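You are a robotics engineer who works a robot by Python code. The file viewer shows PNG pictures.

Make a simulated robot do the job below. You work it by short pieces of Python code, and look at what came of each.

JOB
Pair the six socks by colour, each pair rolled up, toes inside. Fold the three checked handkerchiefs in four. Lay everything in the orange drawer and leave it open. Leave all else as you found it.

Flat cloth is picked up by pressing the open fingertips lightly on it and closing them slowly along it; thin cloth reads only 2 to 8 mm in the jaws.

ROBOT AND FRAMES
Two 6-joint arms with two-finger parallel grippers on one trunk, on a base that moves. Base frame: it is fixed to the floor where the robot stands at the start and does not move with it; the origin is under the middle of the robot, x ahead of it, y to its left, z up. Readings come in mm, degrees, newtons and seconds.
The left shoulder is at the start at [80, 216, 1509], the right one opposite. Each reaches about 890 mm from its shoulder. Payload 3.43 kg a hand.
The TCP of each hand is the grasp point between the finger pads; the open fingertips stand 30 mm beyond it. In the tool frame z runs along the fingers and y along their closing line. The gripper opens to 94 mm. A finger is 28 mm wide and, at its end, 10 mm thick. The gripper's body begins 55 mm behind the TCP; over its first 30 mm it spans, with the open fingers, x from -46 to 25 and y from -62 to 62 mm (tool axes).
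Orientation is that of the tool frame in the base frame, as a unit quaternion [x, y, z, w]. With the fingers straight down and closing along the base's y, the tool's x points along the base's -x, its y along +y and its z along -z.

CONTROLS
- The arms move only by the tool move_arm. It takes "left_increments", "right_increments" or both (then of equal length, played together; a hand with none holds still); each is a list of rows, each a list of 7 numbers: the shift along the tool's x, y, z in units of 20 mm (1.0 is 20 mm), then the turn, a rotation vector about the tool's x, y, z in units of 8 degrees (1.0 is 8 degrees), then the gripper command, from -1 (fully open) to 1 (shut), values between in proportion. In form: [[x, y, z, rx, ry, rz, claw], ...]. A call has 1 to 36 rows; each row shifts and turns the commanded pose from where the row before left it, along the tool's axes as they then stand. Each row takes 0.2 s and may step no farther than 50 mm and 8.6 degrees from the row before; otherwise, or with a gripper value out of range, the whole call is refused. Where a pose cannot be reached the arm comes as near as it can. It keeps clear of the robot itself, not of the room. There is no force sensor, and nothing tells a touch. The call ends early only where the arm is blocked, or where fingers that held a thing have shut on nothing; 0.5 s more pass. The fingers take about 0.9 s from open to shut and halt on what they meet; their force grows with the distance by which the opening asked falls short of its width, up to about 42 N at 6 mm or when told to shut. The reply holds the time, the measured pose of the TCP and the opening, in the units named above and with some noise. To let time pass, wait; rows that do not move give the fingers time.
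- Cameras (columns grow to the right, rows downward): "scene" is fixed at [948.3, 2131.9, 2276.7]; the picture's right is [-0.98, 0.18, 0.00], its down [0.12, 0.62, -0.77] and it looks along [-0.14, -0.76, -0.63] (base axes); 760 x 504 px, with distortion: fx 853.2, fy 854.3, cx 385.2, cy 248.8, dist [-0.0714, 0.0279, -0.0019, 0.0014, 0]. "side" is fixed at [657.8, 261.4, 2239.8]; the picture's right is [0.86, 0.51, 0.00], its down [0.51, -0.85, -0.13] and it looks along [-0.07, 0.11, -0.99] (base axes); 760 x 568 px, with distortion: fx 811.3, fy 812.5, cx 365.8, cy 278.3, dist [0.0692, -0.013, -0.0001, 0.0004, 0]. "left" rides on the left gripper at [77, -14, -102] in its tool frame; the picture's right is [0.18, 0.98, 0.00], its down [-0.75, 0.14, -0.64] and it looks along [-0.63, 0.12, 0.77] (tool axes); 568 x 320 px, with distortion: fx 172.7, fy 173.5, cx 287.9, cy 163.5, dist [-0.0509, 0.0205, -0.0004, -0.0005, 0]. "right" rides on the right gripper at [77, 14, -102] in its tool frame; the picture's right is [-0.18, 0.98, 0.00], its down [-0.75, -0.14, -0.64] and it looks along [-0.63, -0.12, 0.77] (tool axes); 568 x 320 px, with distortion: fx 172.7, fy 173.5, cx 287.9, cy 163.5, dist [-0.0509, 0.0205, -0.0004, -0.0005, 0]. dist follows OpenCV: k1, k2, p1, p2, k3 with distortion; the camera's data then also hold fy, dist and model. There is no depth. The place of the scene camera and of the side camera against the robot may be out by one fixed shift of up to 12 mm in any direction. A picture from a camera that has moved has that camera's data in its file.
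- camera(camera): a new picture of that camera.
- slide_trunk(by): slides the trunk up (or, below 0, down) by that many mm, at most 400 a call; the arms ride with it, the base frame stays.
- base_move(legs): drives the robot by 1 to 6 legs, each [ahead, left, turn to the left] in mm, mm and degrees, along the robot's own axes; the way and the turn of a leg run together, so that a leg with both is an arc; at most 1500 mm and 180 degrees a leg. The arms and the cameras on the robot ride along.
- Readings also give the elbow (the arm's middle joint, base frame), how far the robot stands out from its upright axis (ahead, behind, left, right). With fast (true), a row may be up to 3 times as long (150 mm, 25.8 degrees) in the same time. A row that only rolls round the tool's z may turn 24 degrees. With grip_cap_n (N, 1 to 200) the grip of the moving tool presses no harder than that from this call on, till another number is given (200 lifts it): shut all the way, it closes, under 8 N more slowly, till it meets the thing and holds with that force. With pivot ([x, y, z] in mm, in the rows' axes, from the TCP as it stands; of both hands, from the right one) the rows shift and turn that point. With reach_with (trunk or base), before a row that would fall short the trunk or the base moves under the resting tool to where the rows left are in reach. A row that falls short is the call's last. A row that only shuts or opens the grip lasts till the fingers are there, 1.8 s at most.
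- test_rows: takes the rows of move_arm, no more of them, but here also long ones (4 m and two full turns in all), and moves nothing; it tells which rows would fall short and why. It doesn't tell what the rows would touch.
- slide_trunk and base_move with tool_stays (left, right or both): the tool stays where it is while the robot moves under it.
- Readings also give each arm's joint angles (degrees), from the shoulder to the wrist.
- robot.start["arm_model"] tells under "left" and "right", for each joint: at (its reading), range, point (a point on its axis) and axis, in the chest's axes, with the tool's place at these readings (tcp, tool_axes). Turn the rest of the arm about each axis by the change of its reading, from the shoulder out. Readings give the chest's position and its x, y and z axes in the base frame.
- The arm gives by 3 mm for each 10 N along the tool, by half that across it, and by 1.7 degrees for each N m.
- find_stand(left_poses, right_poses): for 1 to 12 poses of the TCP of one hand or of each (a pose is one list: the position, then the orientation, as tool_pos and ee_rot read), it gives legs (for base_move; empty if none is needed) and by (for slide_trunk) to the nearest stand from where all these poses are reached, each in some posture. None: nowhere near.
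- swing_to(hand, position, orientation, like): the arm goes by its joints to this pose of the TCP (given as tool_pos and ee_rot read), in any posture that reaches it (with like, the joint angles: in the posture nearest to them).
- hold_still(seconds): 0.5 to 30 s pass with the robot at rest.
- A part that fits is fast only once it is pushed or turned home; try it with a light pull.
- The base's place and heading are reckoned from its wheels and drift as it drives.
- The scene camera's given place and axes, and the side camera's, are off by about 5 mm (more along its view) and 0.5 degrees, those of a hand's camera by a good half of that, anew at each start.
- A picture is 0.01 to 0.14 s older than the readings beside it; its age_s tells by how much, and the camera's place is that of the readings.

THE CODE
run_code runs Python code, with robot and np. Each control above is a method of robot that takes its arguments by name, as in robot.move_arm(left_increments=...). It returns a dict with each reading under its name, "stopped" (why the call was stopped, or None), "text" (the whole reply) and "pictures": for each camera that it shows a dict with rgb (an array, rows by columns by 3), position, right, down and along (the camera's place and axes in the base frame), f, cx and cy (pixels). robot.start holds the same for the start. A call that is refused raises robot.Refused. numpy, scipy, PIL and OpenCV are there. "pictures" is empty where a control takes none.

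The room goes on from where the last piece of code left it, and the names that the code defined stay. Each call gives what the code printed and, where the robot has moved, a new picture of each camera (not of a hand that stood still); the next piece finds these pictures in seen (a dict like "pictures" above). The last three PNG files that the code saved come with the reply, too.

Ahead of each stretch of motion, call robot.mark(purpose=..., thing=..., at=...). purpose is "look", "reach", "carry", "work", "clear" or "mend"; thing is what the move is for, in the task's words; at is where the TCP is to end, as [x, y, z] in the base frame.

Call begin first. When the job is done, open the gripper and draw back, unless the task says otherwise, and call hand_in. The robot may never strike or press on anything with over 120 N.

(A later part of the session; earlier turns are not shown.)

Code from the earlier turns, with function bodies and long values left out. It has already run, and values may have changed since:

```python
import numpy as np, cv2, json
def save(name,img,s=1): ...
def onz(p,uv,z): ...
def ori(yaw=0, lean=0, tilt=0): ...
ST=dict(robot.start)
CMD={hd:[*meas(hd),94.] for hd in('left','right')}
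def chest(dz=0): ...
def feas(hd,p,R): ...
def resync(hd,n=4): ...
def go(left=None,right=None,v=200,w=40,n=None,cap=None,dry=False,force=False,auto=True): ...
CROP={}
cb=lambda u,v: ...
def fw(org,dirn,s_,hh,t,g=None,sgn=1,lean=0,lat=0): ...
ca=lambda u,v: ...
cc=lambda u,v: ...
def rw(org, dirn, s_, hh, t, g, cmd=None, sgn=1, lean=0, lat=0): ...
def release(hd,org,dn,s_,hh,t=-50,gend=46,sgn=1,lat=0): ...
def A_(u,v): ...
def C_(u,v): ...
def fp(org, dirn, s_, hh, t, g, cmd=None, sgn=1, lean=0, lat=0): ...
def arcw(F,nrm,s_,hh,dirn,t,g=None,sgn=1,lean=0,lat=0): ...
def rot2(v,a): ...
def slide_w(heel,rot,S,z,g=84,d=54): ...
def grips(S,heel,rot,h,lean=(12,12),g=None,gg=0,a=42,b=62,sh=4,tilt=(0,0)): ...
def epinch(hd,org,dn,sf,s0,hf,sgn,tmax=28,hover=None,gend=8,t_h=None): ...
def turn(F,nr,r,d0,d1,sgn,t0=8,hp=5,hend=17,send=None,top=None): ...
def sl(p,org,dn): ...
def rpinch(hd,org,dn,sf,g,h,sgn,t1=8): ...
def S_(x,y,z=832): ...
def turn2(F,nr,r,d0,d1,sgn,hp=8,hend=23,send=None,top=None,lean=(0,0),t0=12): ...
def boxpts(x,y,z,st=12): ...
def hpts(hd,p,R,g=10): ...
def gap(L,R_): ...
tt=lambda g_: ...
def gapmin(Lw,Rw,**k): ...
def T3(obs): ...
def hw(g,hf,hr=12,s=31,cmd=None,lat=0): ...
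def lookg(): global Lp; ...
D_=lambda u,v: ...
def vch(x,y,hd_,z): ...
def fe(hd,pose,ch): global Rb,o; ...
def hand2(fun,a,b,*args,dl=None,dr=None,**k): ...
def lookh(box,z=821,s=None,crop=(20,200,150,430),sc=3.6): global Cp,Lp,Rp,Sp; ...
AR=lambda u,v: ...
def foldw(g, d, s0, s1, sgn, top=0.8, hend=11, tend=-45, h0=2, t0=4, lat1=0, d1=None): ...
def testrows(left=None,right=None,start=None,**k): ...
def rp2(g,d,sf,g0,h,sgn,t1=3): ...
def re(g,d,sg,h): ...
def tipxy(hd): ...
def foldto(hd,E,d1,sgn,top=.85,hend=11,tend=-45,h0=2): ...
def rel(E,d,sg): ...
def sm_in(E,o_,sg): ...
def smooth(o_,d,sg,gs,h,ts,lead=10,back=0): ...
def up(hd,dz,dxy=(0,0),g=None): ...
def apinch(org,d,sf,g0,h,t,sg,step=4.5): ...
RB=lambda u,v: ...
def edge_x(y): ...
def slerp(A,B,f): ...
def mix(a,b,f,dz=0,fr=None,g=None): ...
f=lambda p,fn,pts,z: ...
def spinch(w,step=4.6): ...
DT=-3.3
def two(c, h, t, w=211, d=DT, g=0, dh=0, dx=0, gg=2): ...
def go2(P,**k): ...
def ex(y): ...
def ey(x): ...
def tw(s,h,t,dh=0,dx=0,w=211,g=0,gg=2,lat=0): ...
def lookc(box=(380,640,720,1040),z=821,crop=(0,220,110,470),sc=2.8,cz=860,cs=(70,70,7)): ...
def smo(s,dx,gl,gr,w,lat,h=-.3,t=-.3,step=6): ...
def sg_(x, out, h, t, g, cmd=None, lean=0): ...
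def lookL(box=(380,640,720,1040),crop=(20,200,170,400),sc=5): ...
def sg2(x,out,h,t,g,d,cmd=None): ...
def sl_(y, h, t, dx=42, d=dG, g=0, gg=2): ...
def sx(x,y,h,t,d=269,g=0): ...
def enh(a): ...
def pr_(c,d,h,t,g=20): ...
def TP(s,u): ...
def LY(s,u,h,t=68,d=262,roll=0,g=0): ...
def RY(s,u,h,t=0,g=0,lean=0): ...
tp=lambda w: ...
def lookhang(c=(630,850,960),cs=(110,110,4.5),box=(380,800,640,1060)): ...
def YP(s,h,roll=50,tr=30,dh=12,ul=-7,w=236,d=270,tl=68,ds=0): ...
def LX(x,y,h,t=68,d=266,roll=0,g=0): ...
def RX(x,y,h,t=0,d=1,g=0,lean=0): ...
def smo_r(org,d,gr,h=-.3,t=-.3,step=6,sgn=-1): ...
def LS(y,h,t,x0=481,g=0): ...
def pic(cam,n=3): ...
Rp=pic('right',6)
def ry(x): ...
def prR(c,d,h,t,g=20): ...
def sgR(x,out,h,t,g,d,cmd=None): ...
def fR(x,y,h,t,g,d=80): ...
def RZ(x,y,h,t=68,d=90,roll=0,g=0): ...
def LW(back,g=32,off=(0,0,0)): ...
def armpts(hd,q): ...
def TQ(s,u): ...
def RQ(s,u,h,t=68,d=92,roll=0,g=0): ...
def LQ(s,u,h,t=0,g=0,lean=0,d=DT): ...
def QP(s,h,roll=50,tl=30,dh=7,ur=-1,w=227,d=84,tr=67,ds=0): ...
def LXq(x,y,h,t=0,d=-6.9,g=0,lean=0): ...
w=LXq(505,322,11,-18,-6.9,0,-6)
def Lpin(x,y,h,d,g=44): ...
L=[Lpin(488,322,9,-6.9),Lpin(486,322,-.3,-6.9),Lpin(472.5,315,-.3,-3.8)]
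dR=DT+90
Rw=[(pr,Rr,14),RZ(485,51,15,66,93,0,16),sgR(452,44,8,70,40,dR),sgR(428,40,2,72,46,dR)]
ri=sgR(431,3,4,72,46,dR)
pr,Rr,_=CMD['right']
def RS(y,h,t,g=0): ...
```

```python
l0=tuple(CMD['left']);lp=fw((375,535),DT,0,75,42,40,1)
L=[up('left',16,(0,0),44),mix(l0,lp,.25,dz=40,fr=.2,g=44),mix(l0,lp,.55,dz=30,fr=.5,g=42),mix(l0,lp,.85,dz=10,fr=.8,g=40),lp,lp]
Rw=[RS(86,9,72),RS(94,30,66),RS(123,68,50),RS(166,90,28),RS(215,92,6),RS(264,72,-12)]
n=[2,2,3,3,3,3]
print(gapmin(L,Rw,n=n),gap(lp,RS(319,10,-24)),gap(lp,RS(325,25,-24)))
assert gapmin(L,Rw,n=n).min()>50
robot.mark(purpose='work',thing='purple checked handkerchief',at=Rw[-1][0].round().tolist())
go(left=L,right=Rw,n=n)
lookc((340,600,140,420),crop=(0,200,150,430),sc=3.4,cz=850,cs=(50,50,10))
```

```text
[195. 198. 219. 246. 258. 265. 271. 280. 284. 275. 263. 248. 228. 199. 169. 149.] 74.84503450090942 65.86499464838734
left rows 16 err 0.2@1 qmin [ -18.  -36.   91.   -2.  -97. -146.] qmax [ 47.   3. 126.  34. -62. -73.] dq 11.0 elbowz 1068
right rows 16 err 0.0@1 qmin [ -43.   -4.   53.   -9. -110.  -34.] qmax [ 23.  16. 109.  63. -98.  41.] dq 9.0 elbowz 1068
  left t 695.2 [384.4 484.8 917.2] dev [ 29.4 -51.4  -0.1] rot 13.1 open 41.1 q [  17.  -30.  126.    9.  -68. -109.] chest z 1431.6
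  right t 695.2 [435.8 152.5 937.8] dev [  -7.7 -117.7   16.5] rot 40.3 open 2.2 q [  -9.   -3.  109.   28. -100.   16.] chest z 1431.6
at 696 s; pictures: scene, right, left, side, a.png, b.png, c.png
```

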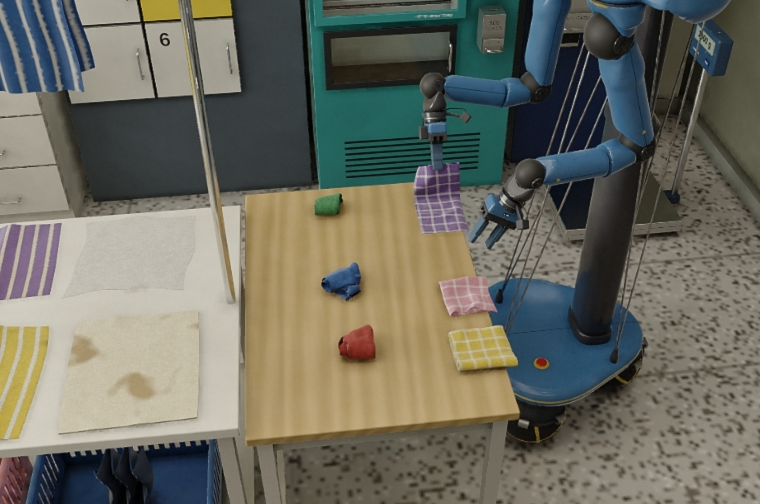

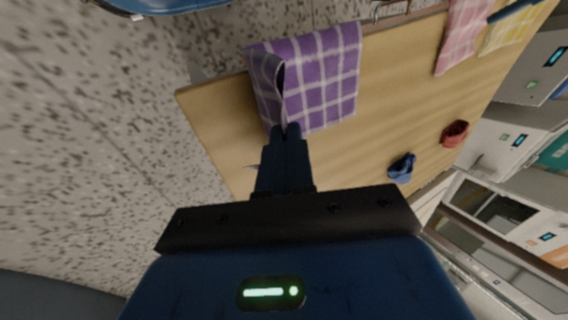

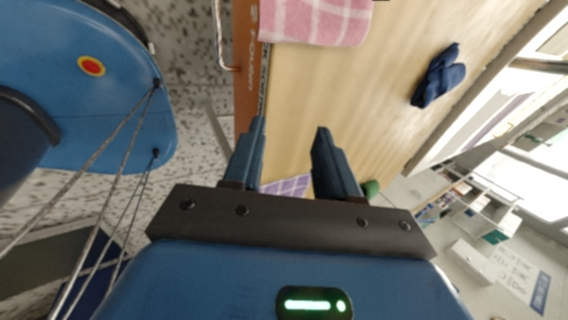

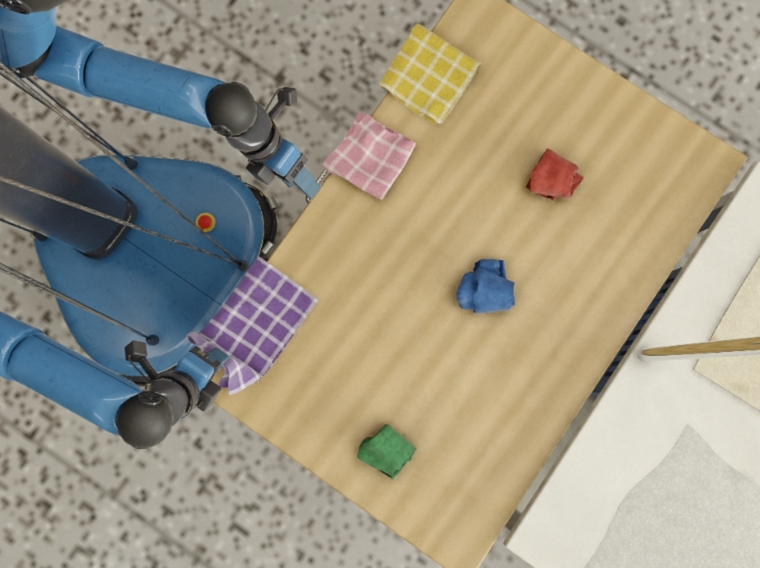

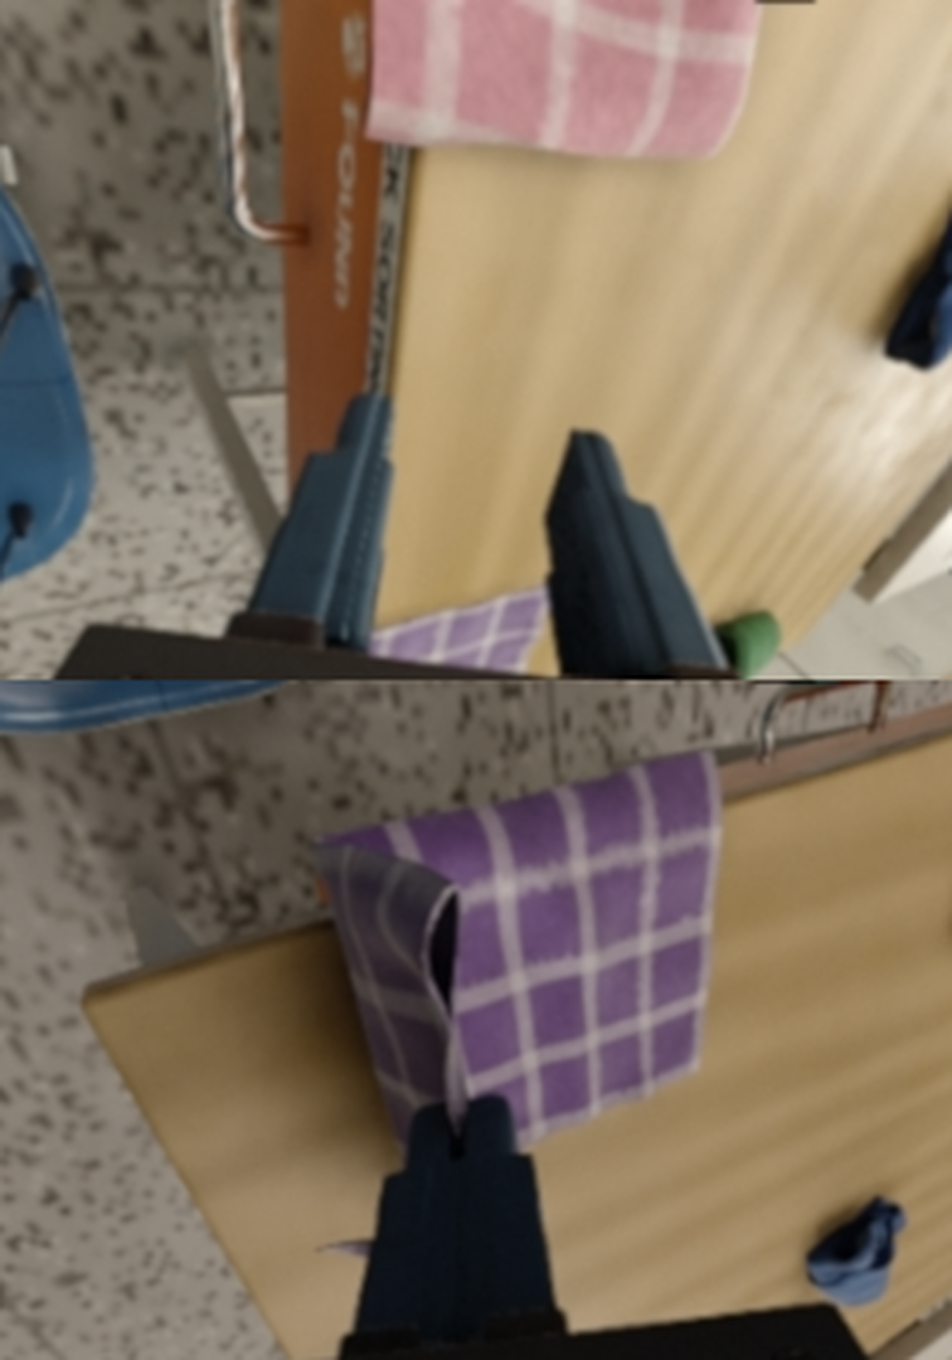

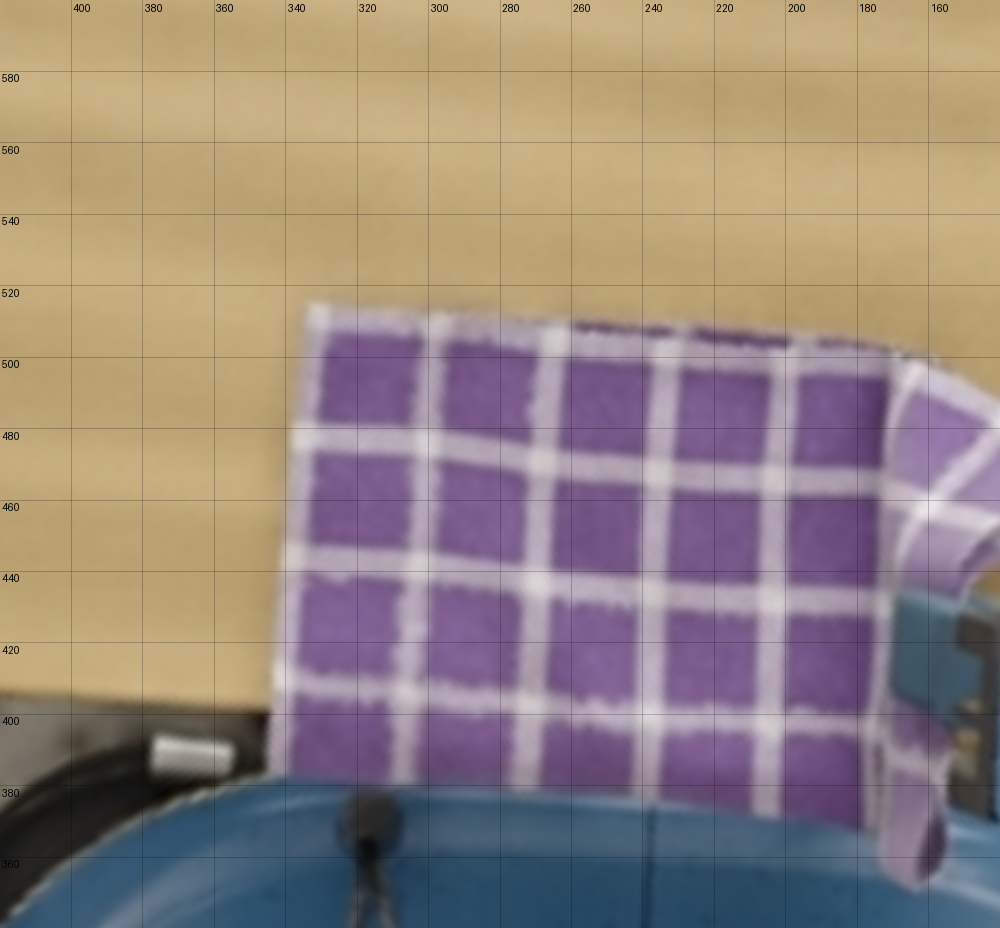

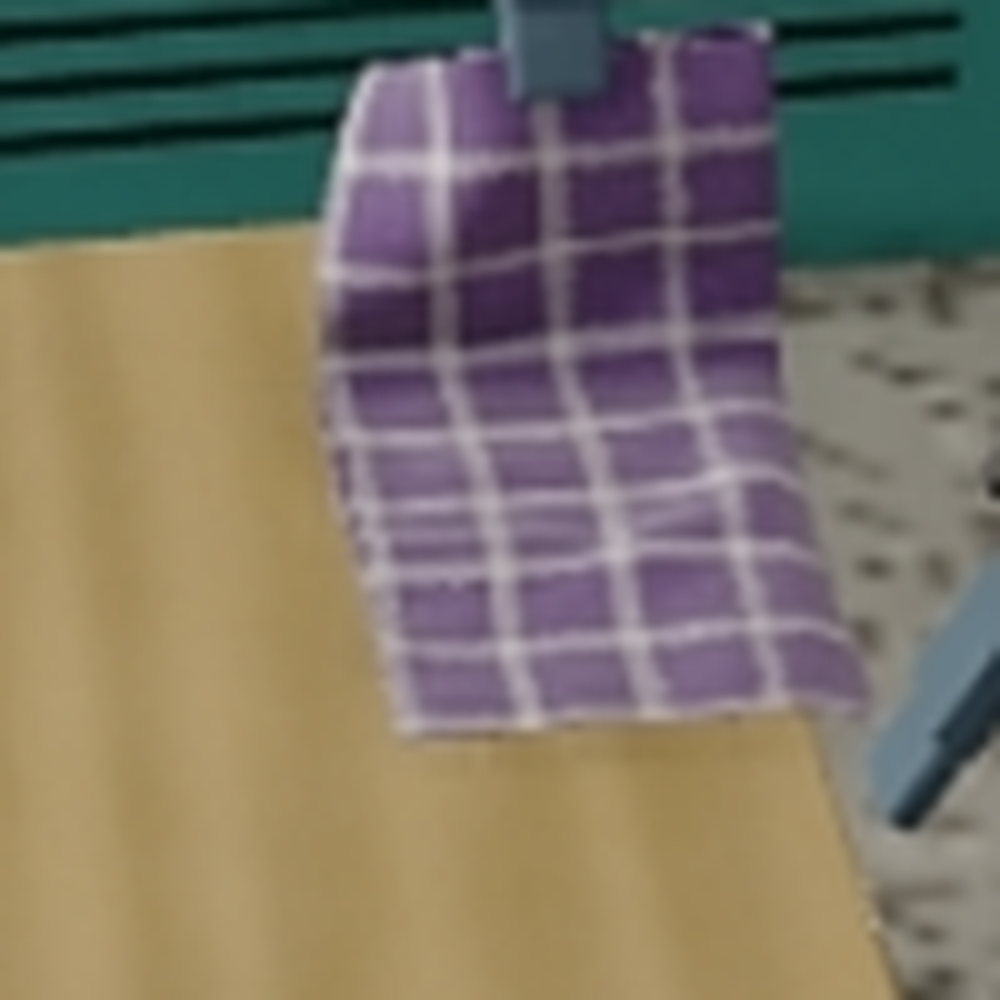

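```python
print(ST['text'][:1500])
for hd in('left','right'):print(hd,[j['range'] for j in robot.start['arm_model'][hd]['joints']] if 'joints' in robot.start['arm_model'][hd] else robot.start['arm_model'][hd])
resync('left');resync('right');CMD['left'][2]=41;CMD['right'][2]=0
print(tp(CMD['right']),tp(CMD['left']))
```

```text
clock: 695.2
left_tool_pos: [384.4, 484.8, 917.2]
left_ee_rot: [0.704, 0.664, 0.17, 0.183]
left_opening: 41.1
left_joint angles: [16.8, -30.2, 0.0, 126.3, 9.2, -68.4, -108.6]
left_elbow: [-25.0, 414.0, 1100.0]
left hand out of reach, approached as far as the arm can: row 10 (row 10: the arm would meet the robot's body; short by 21.0 mm and 4.0 degrees)
right_tool_pos: [435.8, 152.5, 937.8]
right_ee_rot: [0.027, 0.969, 0.244, 0.006]
right_opening: 2.2
right_joint angles: [-9.1, -3.1, 0.0, 108.9, 28.2, -99.6, 15.8]
right_elbow: [117.0, 21.0, 1068.0]
left joints allow a turn about the tool's z of: [60.0, -280.0]
right joints allow a turn about the tool's z of: [150.0, -180.0]
trunk travel left (down, up): [-763.0, 77.0]
robot x, y, heading: [31.0, 238.1, -2.9]
stands out: [460.0, 380.0, 370.0, 350.0]
chest position: [30.5, 238.7, 1431.6]
chest axes: [[0.9988, -0.0491, -0.0002], [0.0491, 0.9988, 0.0001], [0.0002, -0.0001, 1.0]]
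left {'at': [34.61, 9.23, 0.0, 104.89, 0.07, -114.04, -34.58], 'range': [[-107.0, 107.0], [-66.0, 124.0], [0.0, 0.0], [2.0, 147.0], [-164.0, 164.0], [-115.0, 115.0], [-172.0, 172.0]], 'point': [[79.7, 215.5, 102.1], [79.7, 215.5, 0.2], [94.1, 225.4, -107.1], [157.7, 269.3, -351.5], [246.5, 330.6, -343.8], [408.6, 442.5, -255.5], [408.8, 442.5, -325.5]], 'axis': [[-0.0002, -0.0001, 1.0], [0.568, -0.823, 0.0], [0.0, 0.0, 0.0], [0.568, -0.823, 0.0], [-0.7511, -0.5184, -0.4089], [0.5676, -0.8233, 0.0011], [-0.0021, -0.0001, 1.0]], 'slides': [False, False, False, False, False, False, False], 'tcp': [409.1, 442.5, -460.5], 'tool_axes': [[-1.0, -0.0001, -0.0021], [-0.0001, 1.0, 0.0001], [0.0021, 0.0001, -1.0]]}
right {'at': [-26.68, 20.74, 0.0, 80.34, 0.03, -101.03, 26.72], 'range': [[-107.0, 107.0], [-66.0, 124.0], [0.0, 0.0], [2.0, 147.0], [-164.0, 164.0], [-115.0, 115.0], [-172.0, 172.0]], 'point': [[79.7, -215.8, 102.1], [79.7, -215.8, 0.2], [114.1, -198.5, -101.5], [225.4, -142.6, -325.6], [320.9, -94.6, -342.3], [510.2, 0.5, -300.8], [510.3, 0.6, -370.8]], 'axis': [[0.0002, 0.0001, -1.0], [0.4489, -0.8936, 0.0], [0.0, 0.0, 0.0], [0.4489, -0.8936, 0.0], [0.8768, 0.4405, 0.1926], [0.449, -0.8935, -0.0005], [0.0009, 0.001, -1.0]], 'slides': [False, False, False, False, False, False, False], 'tcp': [510.4, 0.7, -505.8], 'tool_axes': [[-1.0, 0.0006, -0.0009], [0.0006, 1.0, 0.001], [0.0009, 0.001, -1.0]]}
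[436.6 168.2 910.7] [398.7 483.9 890.1]
at 696 s; pictures: none, as the robot has not moved
```

```python
lp=fw((425,565),DT,0,85,16,41,1)
L=[mix(tuple(CMD['left']),lp,.6),lp,lp,lp]
Rw=[RS(216,92,6),RS(266,72,-12),RS(302,47,-21),RS(324,22,-24)];n=[3,3,2,2]
print(gapmin(L,Rw,n=n));testrows(L,Rw,n=n)
```

```text
[243. 230. 216. 205. 184. 158. 123.  82.  56.  40.]
10 left hand would fall short: row 2, 3, 4, 5 (row 2: the arm would meet the robot's body; short by 23.0 mm and 3.0 degrees; another posture of the arm reaches the last pose; with reach_with the robot looks for a place from which the rows are in reach)
at 696 s; pictures: scene, side
```

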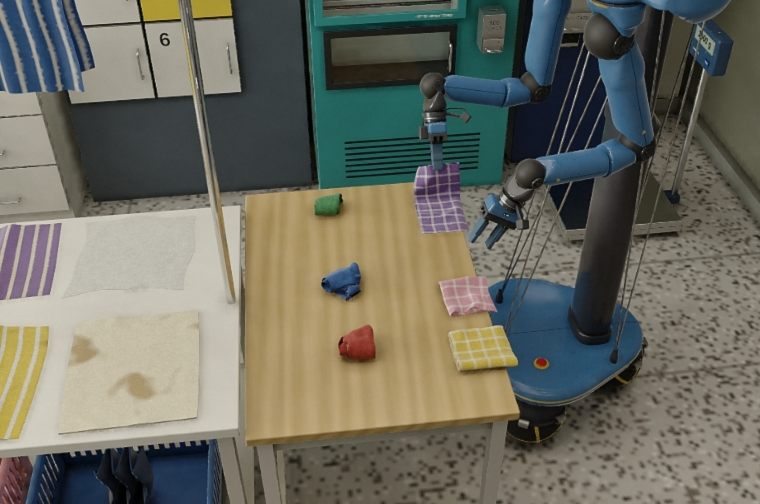

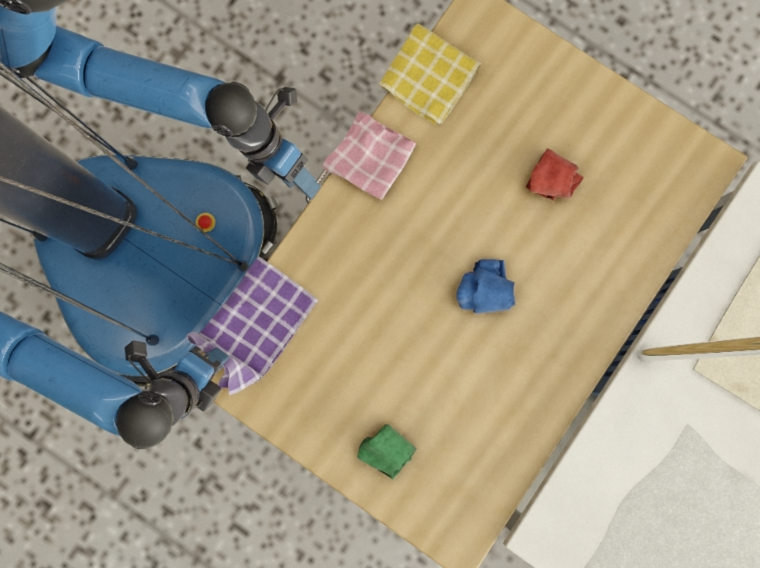

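```python
la=fw((432,497),DT,0,78,16,41,1);lp=fw((450,610),DT,0,85,10,41,1)
L=[la,mix(la,lp,.9),lp,lp];n=[3,3,2,2]
print(gapmin(L,Rw,n=n));testrows(L,Rw,n=n)
```

```text
[235. 206. 181. 184. 196. 190. 158. 124. 100.  84.]
10 every row is in reach
at 696 s; pictures: scene, side
```

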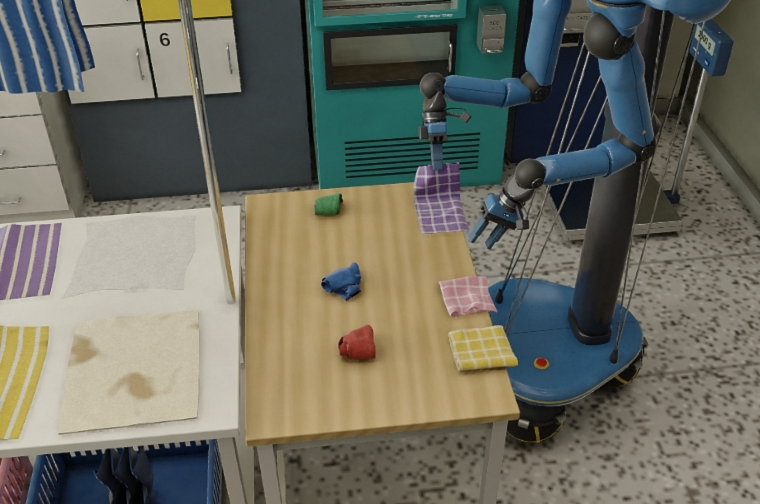

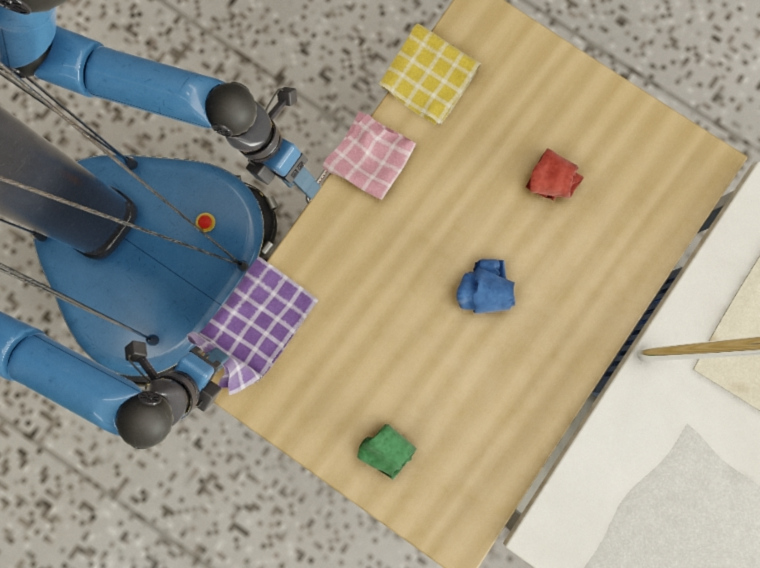

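```python
L=L+[lp];Rw=Rw+[RS(324.5,9.5,-22)];n=[3,3,2,2,2]
robot.mark(purpose='work',thing='purple checked handkerchief',at=Rw[-1][0].round().tolist())
go(left=L,right=Rw,n=n)
lookc((340,600,140,420),crop=(0,200,150,430),sc=3.4,cz=850,cs=(50,50,10))
save('a.png',Rp['rgb'][0:200,150:420],4.3);CROP['a']=(150,0,4.3)
```

```text
left rows 12 err 0.1@6 qmin [  14.  -26.  112.    4. -101. -121.] qmax [  32.   -3.  126.    7.  -76. -104.] dq 8.0 elbowz 1068
right rows 12 err 0.1@10 qmin [ -51.   -2.   47.  -15. -110.   21.] qmax [-15.  33. 109.  20. -96.  52.] dq 11.0 elbowz 1068
  left t 698.3 [444.5 609.9 936. ] dev [-0.3 -0.4  1.5] rot 0.6 open 41.1 q [  32.   -3.  112.    6. -100. -122.] chest z 1431.8
  right t 698.3 [448.8 334.4 860.1] dev [ 0.9 -1.3  2.8] rot 0.5 open 2.2 q [-51.  32.  48. -14. -97.  52.] chest z 1431.8
at 698 s; pictures: scene, right, left, side, b.png, c.png, a.png
```

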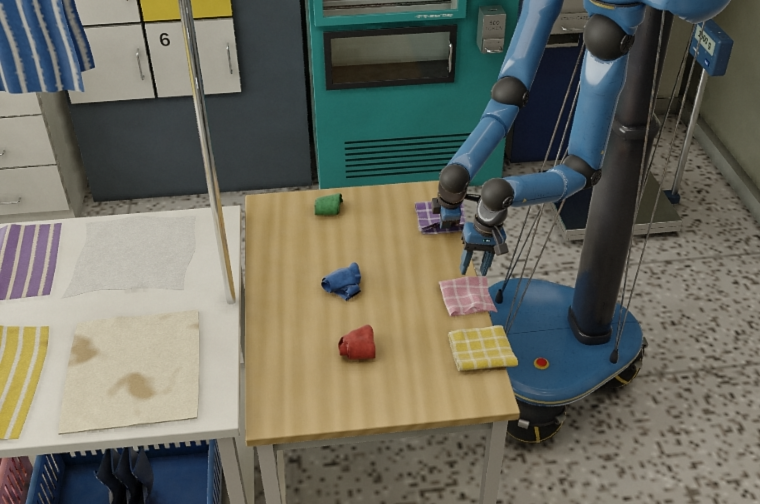

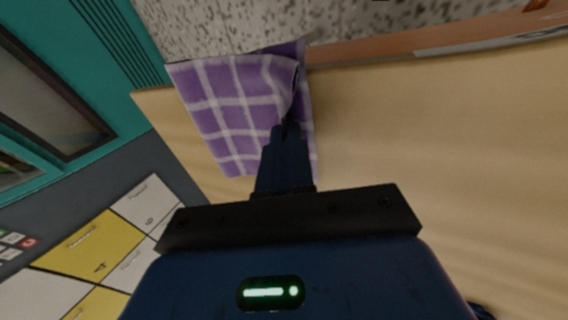

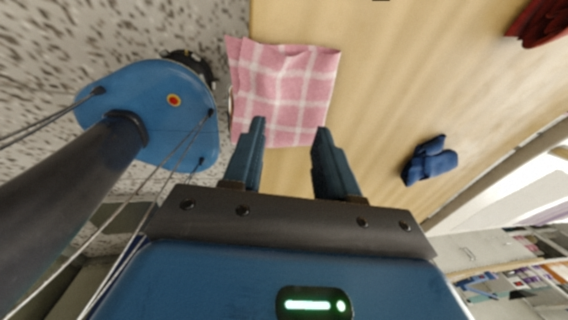

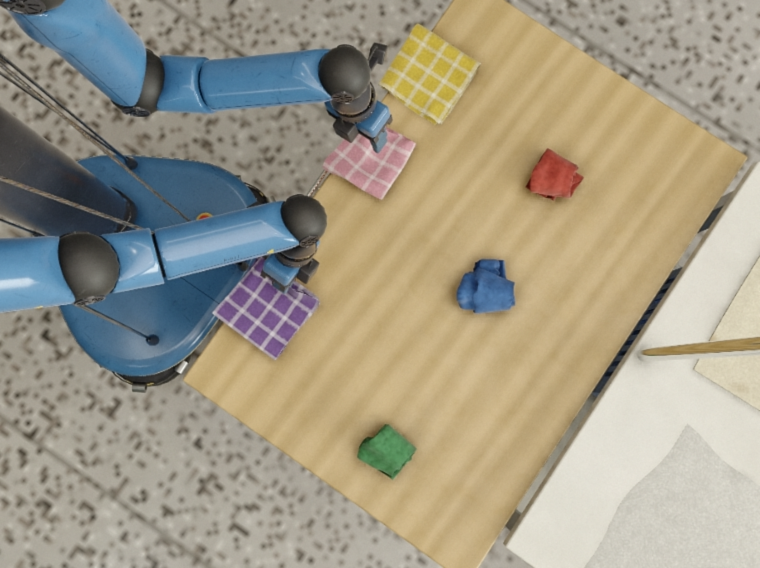

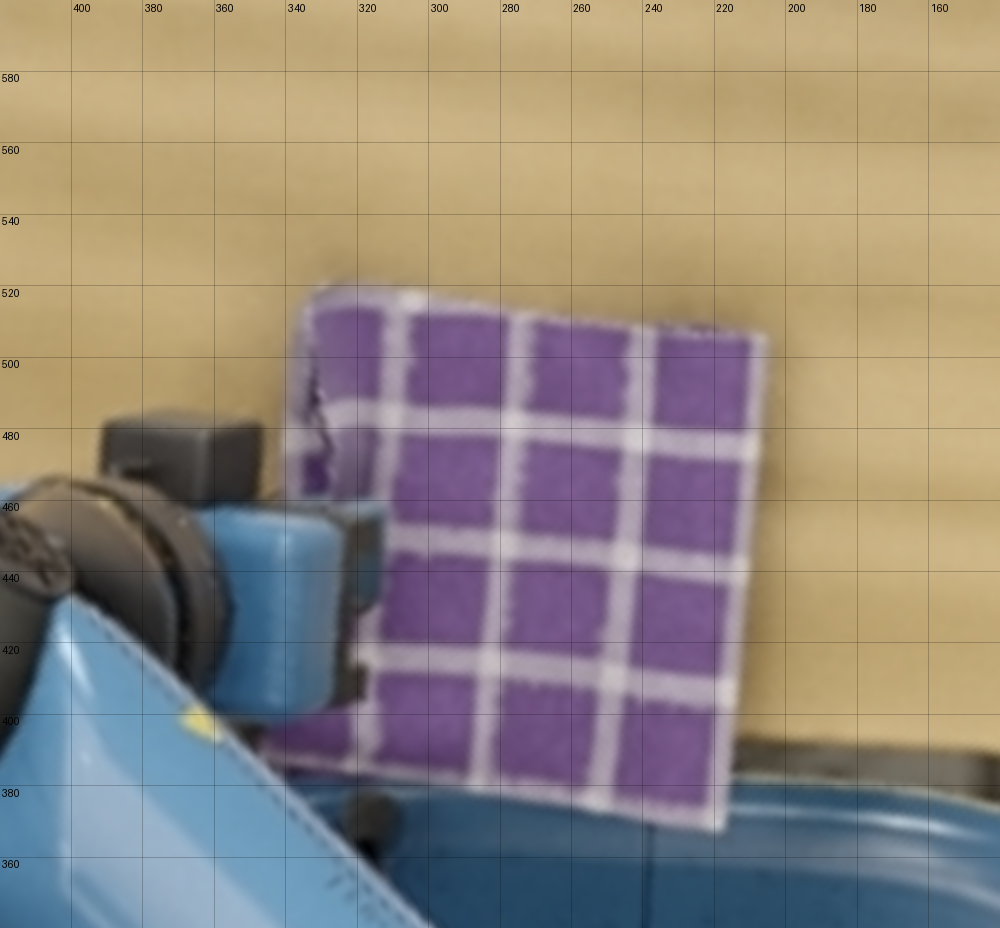

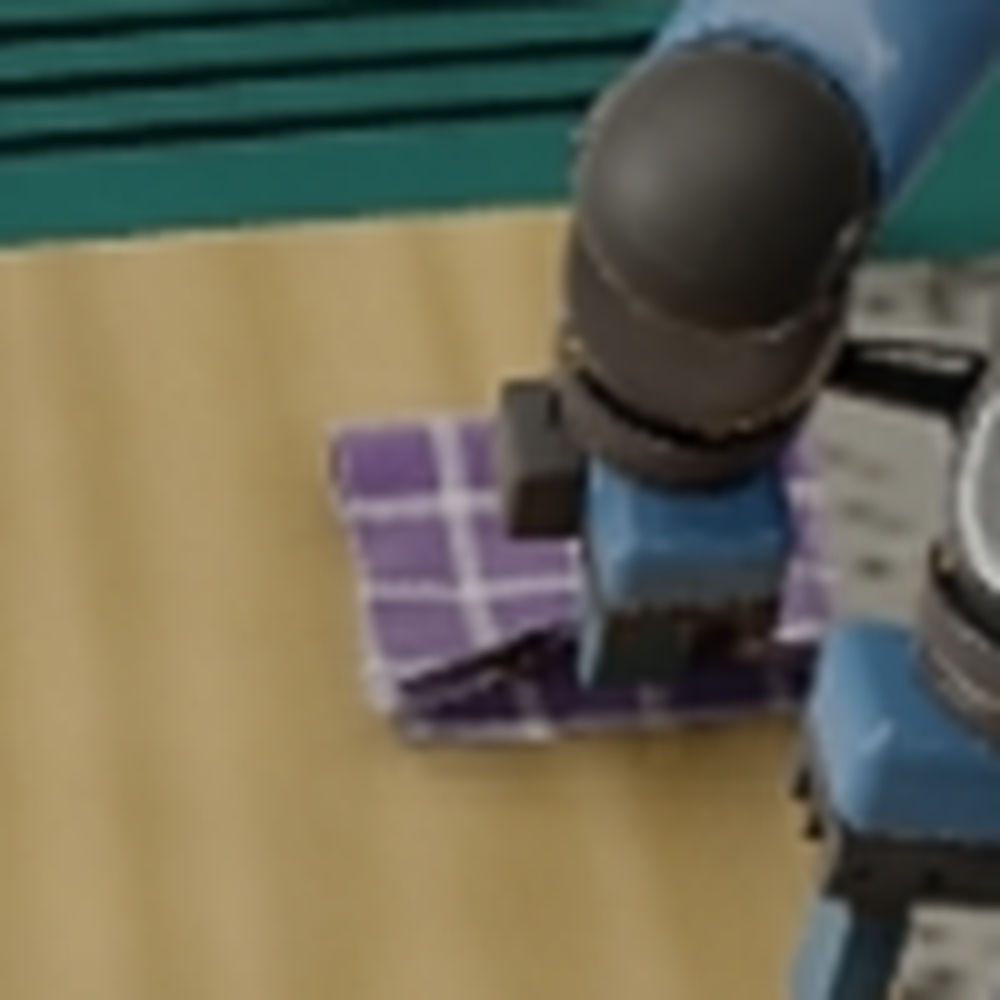

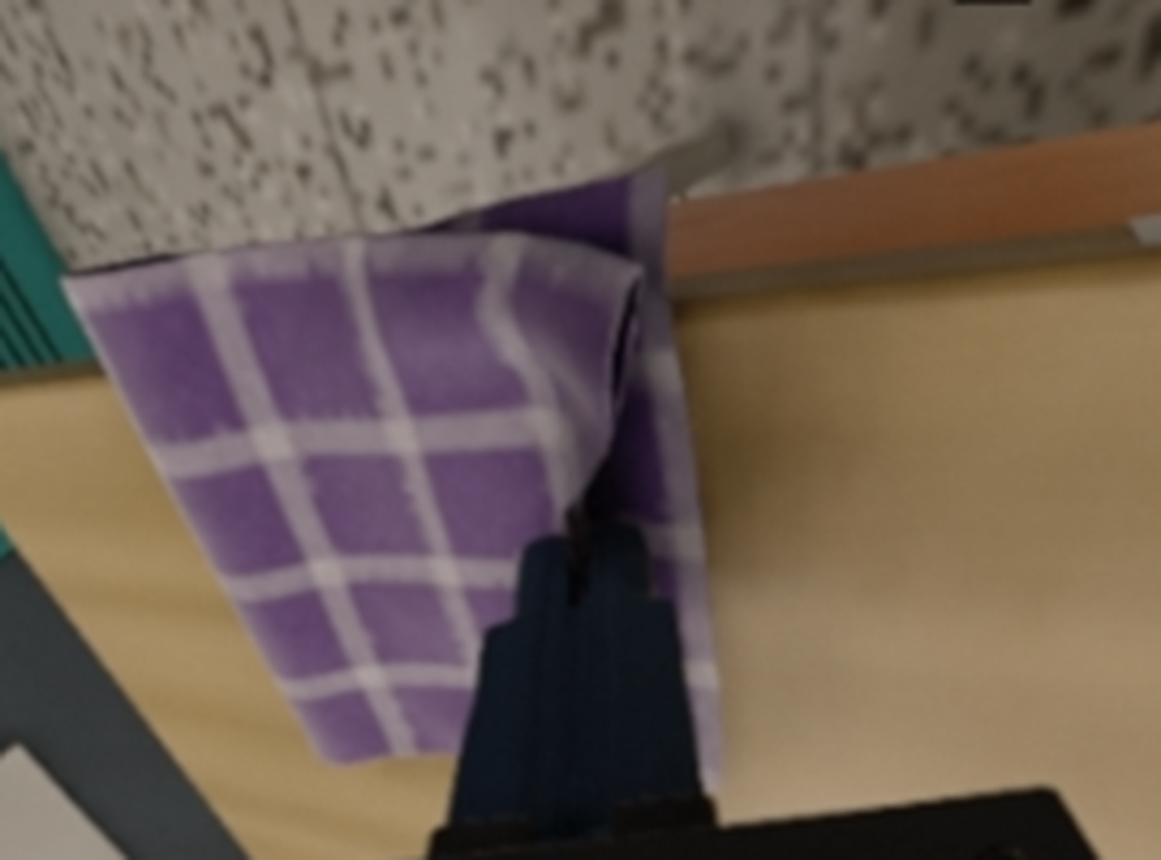

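```python
def RS2(y,h,t,g=0): return RZ(443.5,y,h,t,dR,0,g)
w=RS2(326,12.5,-22)
Rw=[w,(w[0],w[1],13),RS2(327,16,-19,34),RS2(330,23,-15,44),RS2(326,50,-8,44),(np.array([440.,220,945]),ori(10,10,0),46)]
robot.mark(purpose='clear',thing='purple checked handkerchief',at=Rw[-1][0].round().tolist())
go(right=Rw,n=[1,1,2,2,2,3])
lookc((340,600,140,420),crop=(0,200,150,430),sc=3.4,cz=850,cs=(50,50,10))
```

```text
right rows 12 err 0.3@4 qmin [ -51.    2.   48.  -14. -104.   21.] qmax [-35.  32. 108.  -4. -97.  52.] dq 11.0 elbowz 1071
  right t 701.6 [440.9 218.9 946.1] dev [ 0.9 -1.1  1.1] rot 0.3 open 47.2 q [ -35.    2.  108.   -4. -101.   22.] chest z 1431.6
at 702 s; pictures: scene, right, side, a.png, b.png, c.png
```

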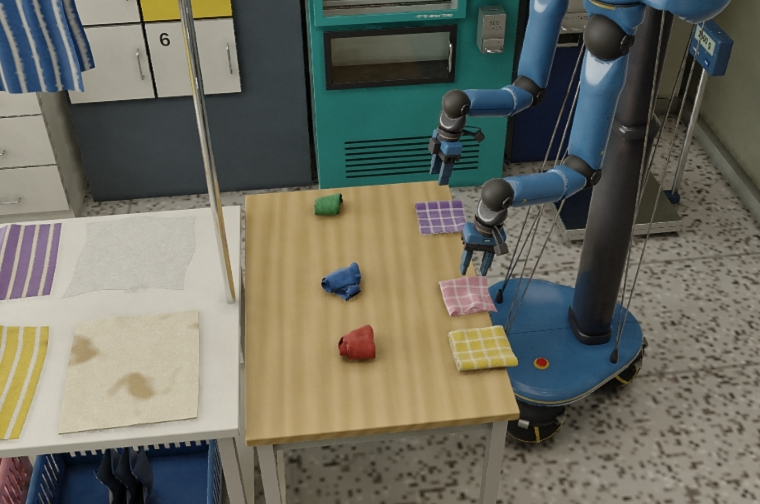

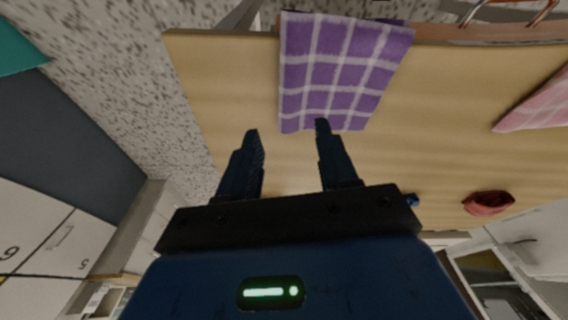

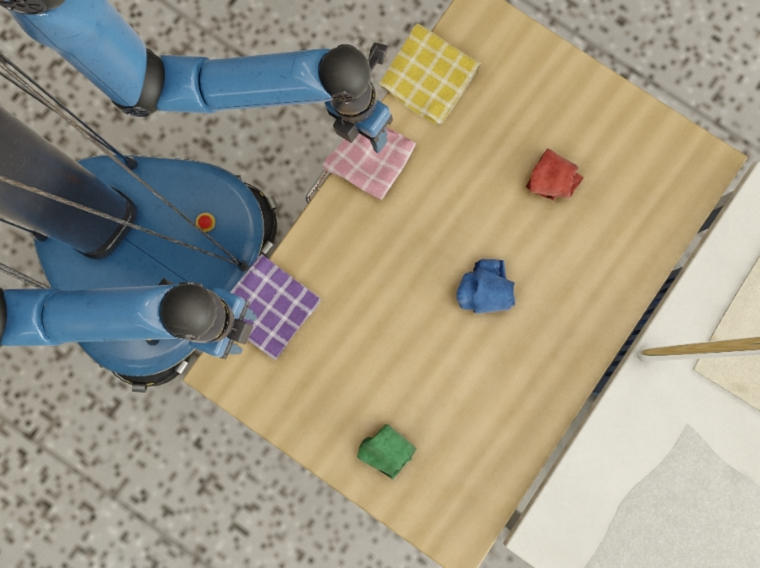

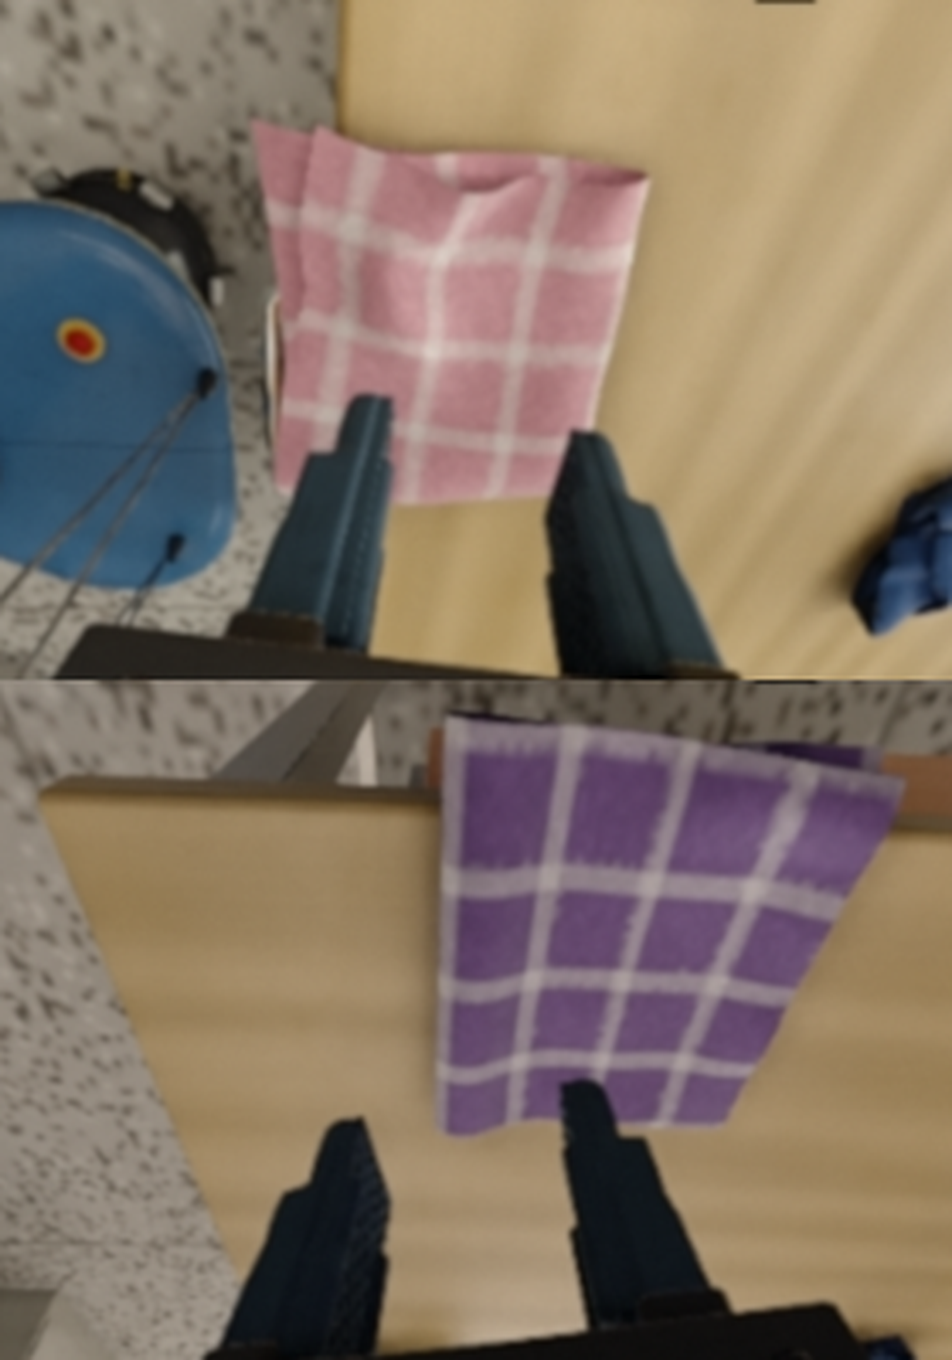

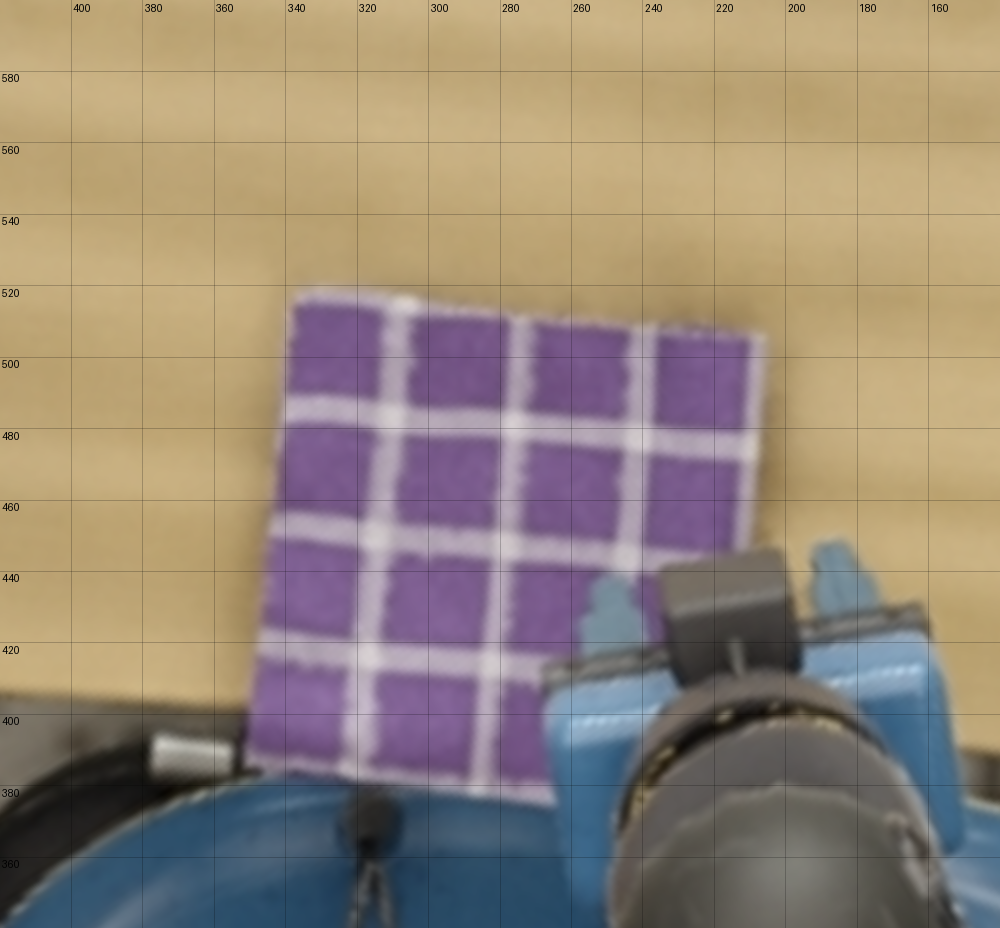

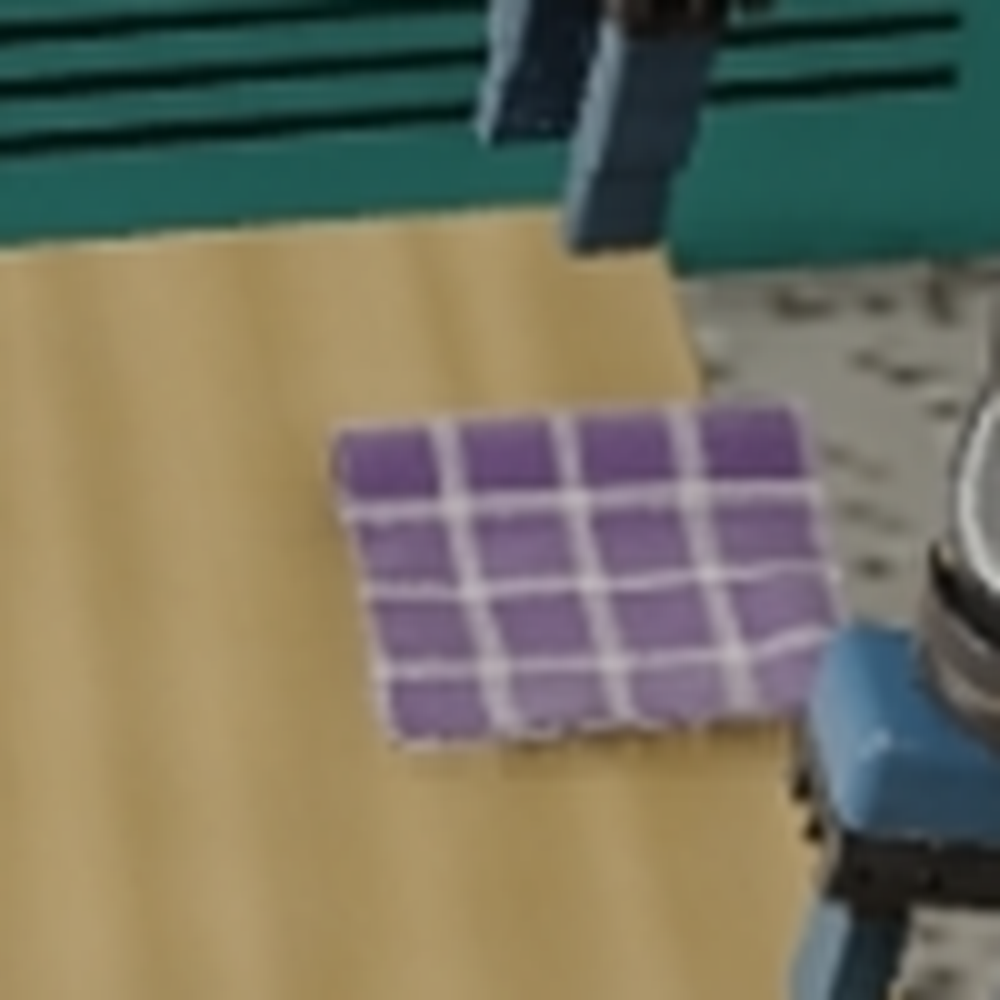

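```python
Rp=pic('right',6);Lp=pic('left',6);Sp=pic('side',6);Cp=pic('scene',4)
save('a.png',enh(Rp['rgb'][0:70,400:568]),7);CROP['a']=(400,0,7)
save('b.png',enh(Sp['rgb'][150:225,280:355]),13);CROP['b']=(280,150,13)
save('c.png',Cp['rgb'][0:504,440:760],2.2);CROP['c']=(440,0,2.2)
print([onz(Cp,uv,0).round().tolist() for uv in[(700,135),(735,195),(759,235),(759,500)]])
```

```text
[[-1288.0, -1185.0, 0.0], [-1206.0, -675.0, 0.0], [-1164.0, -383.0, 0.0], [-479.0, 841.0, 0.0]]
at 702 s; pictures: a.png, b.png, c.png
```

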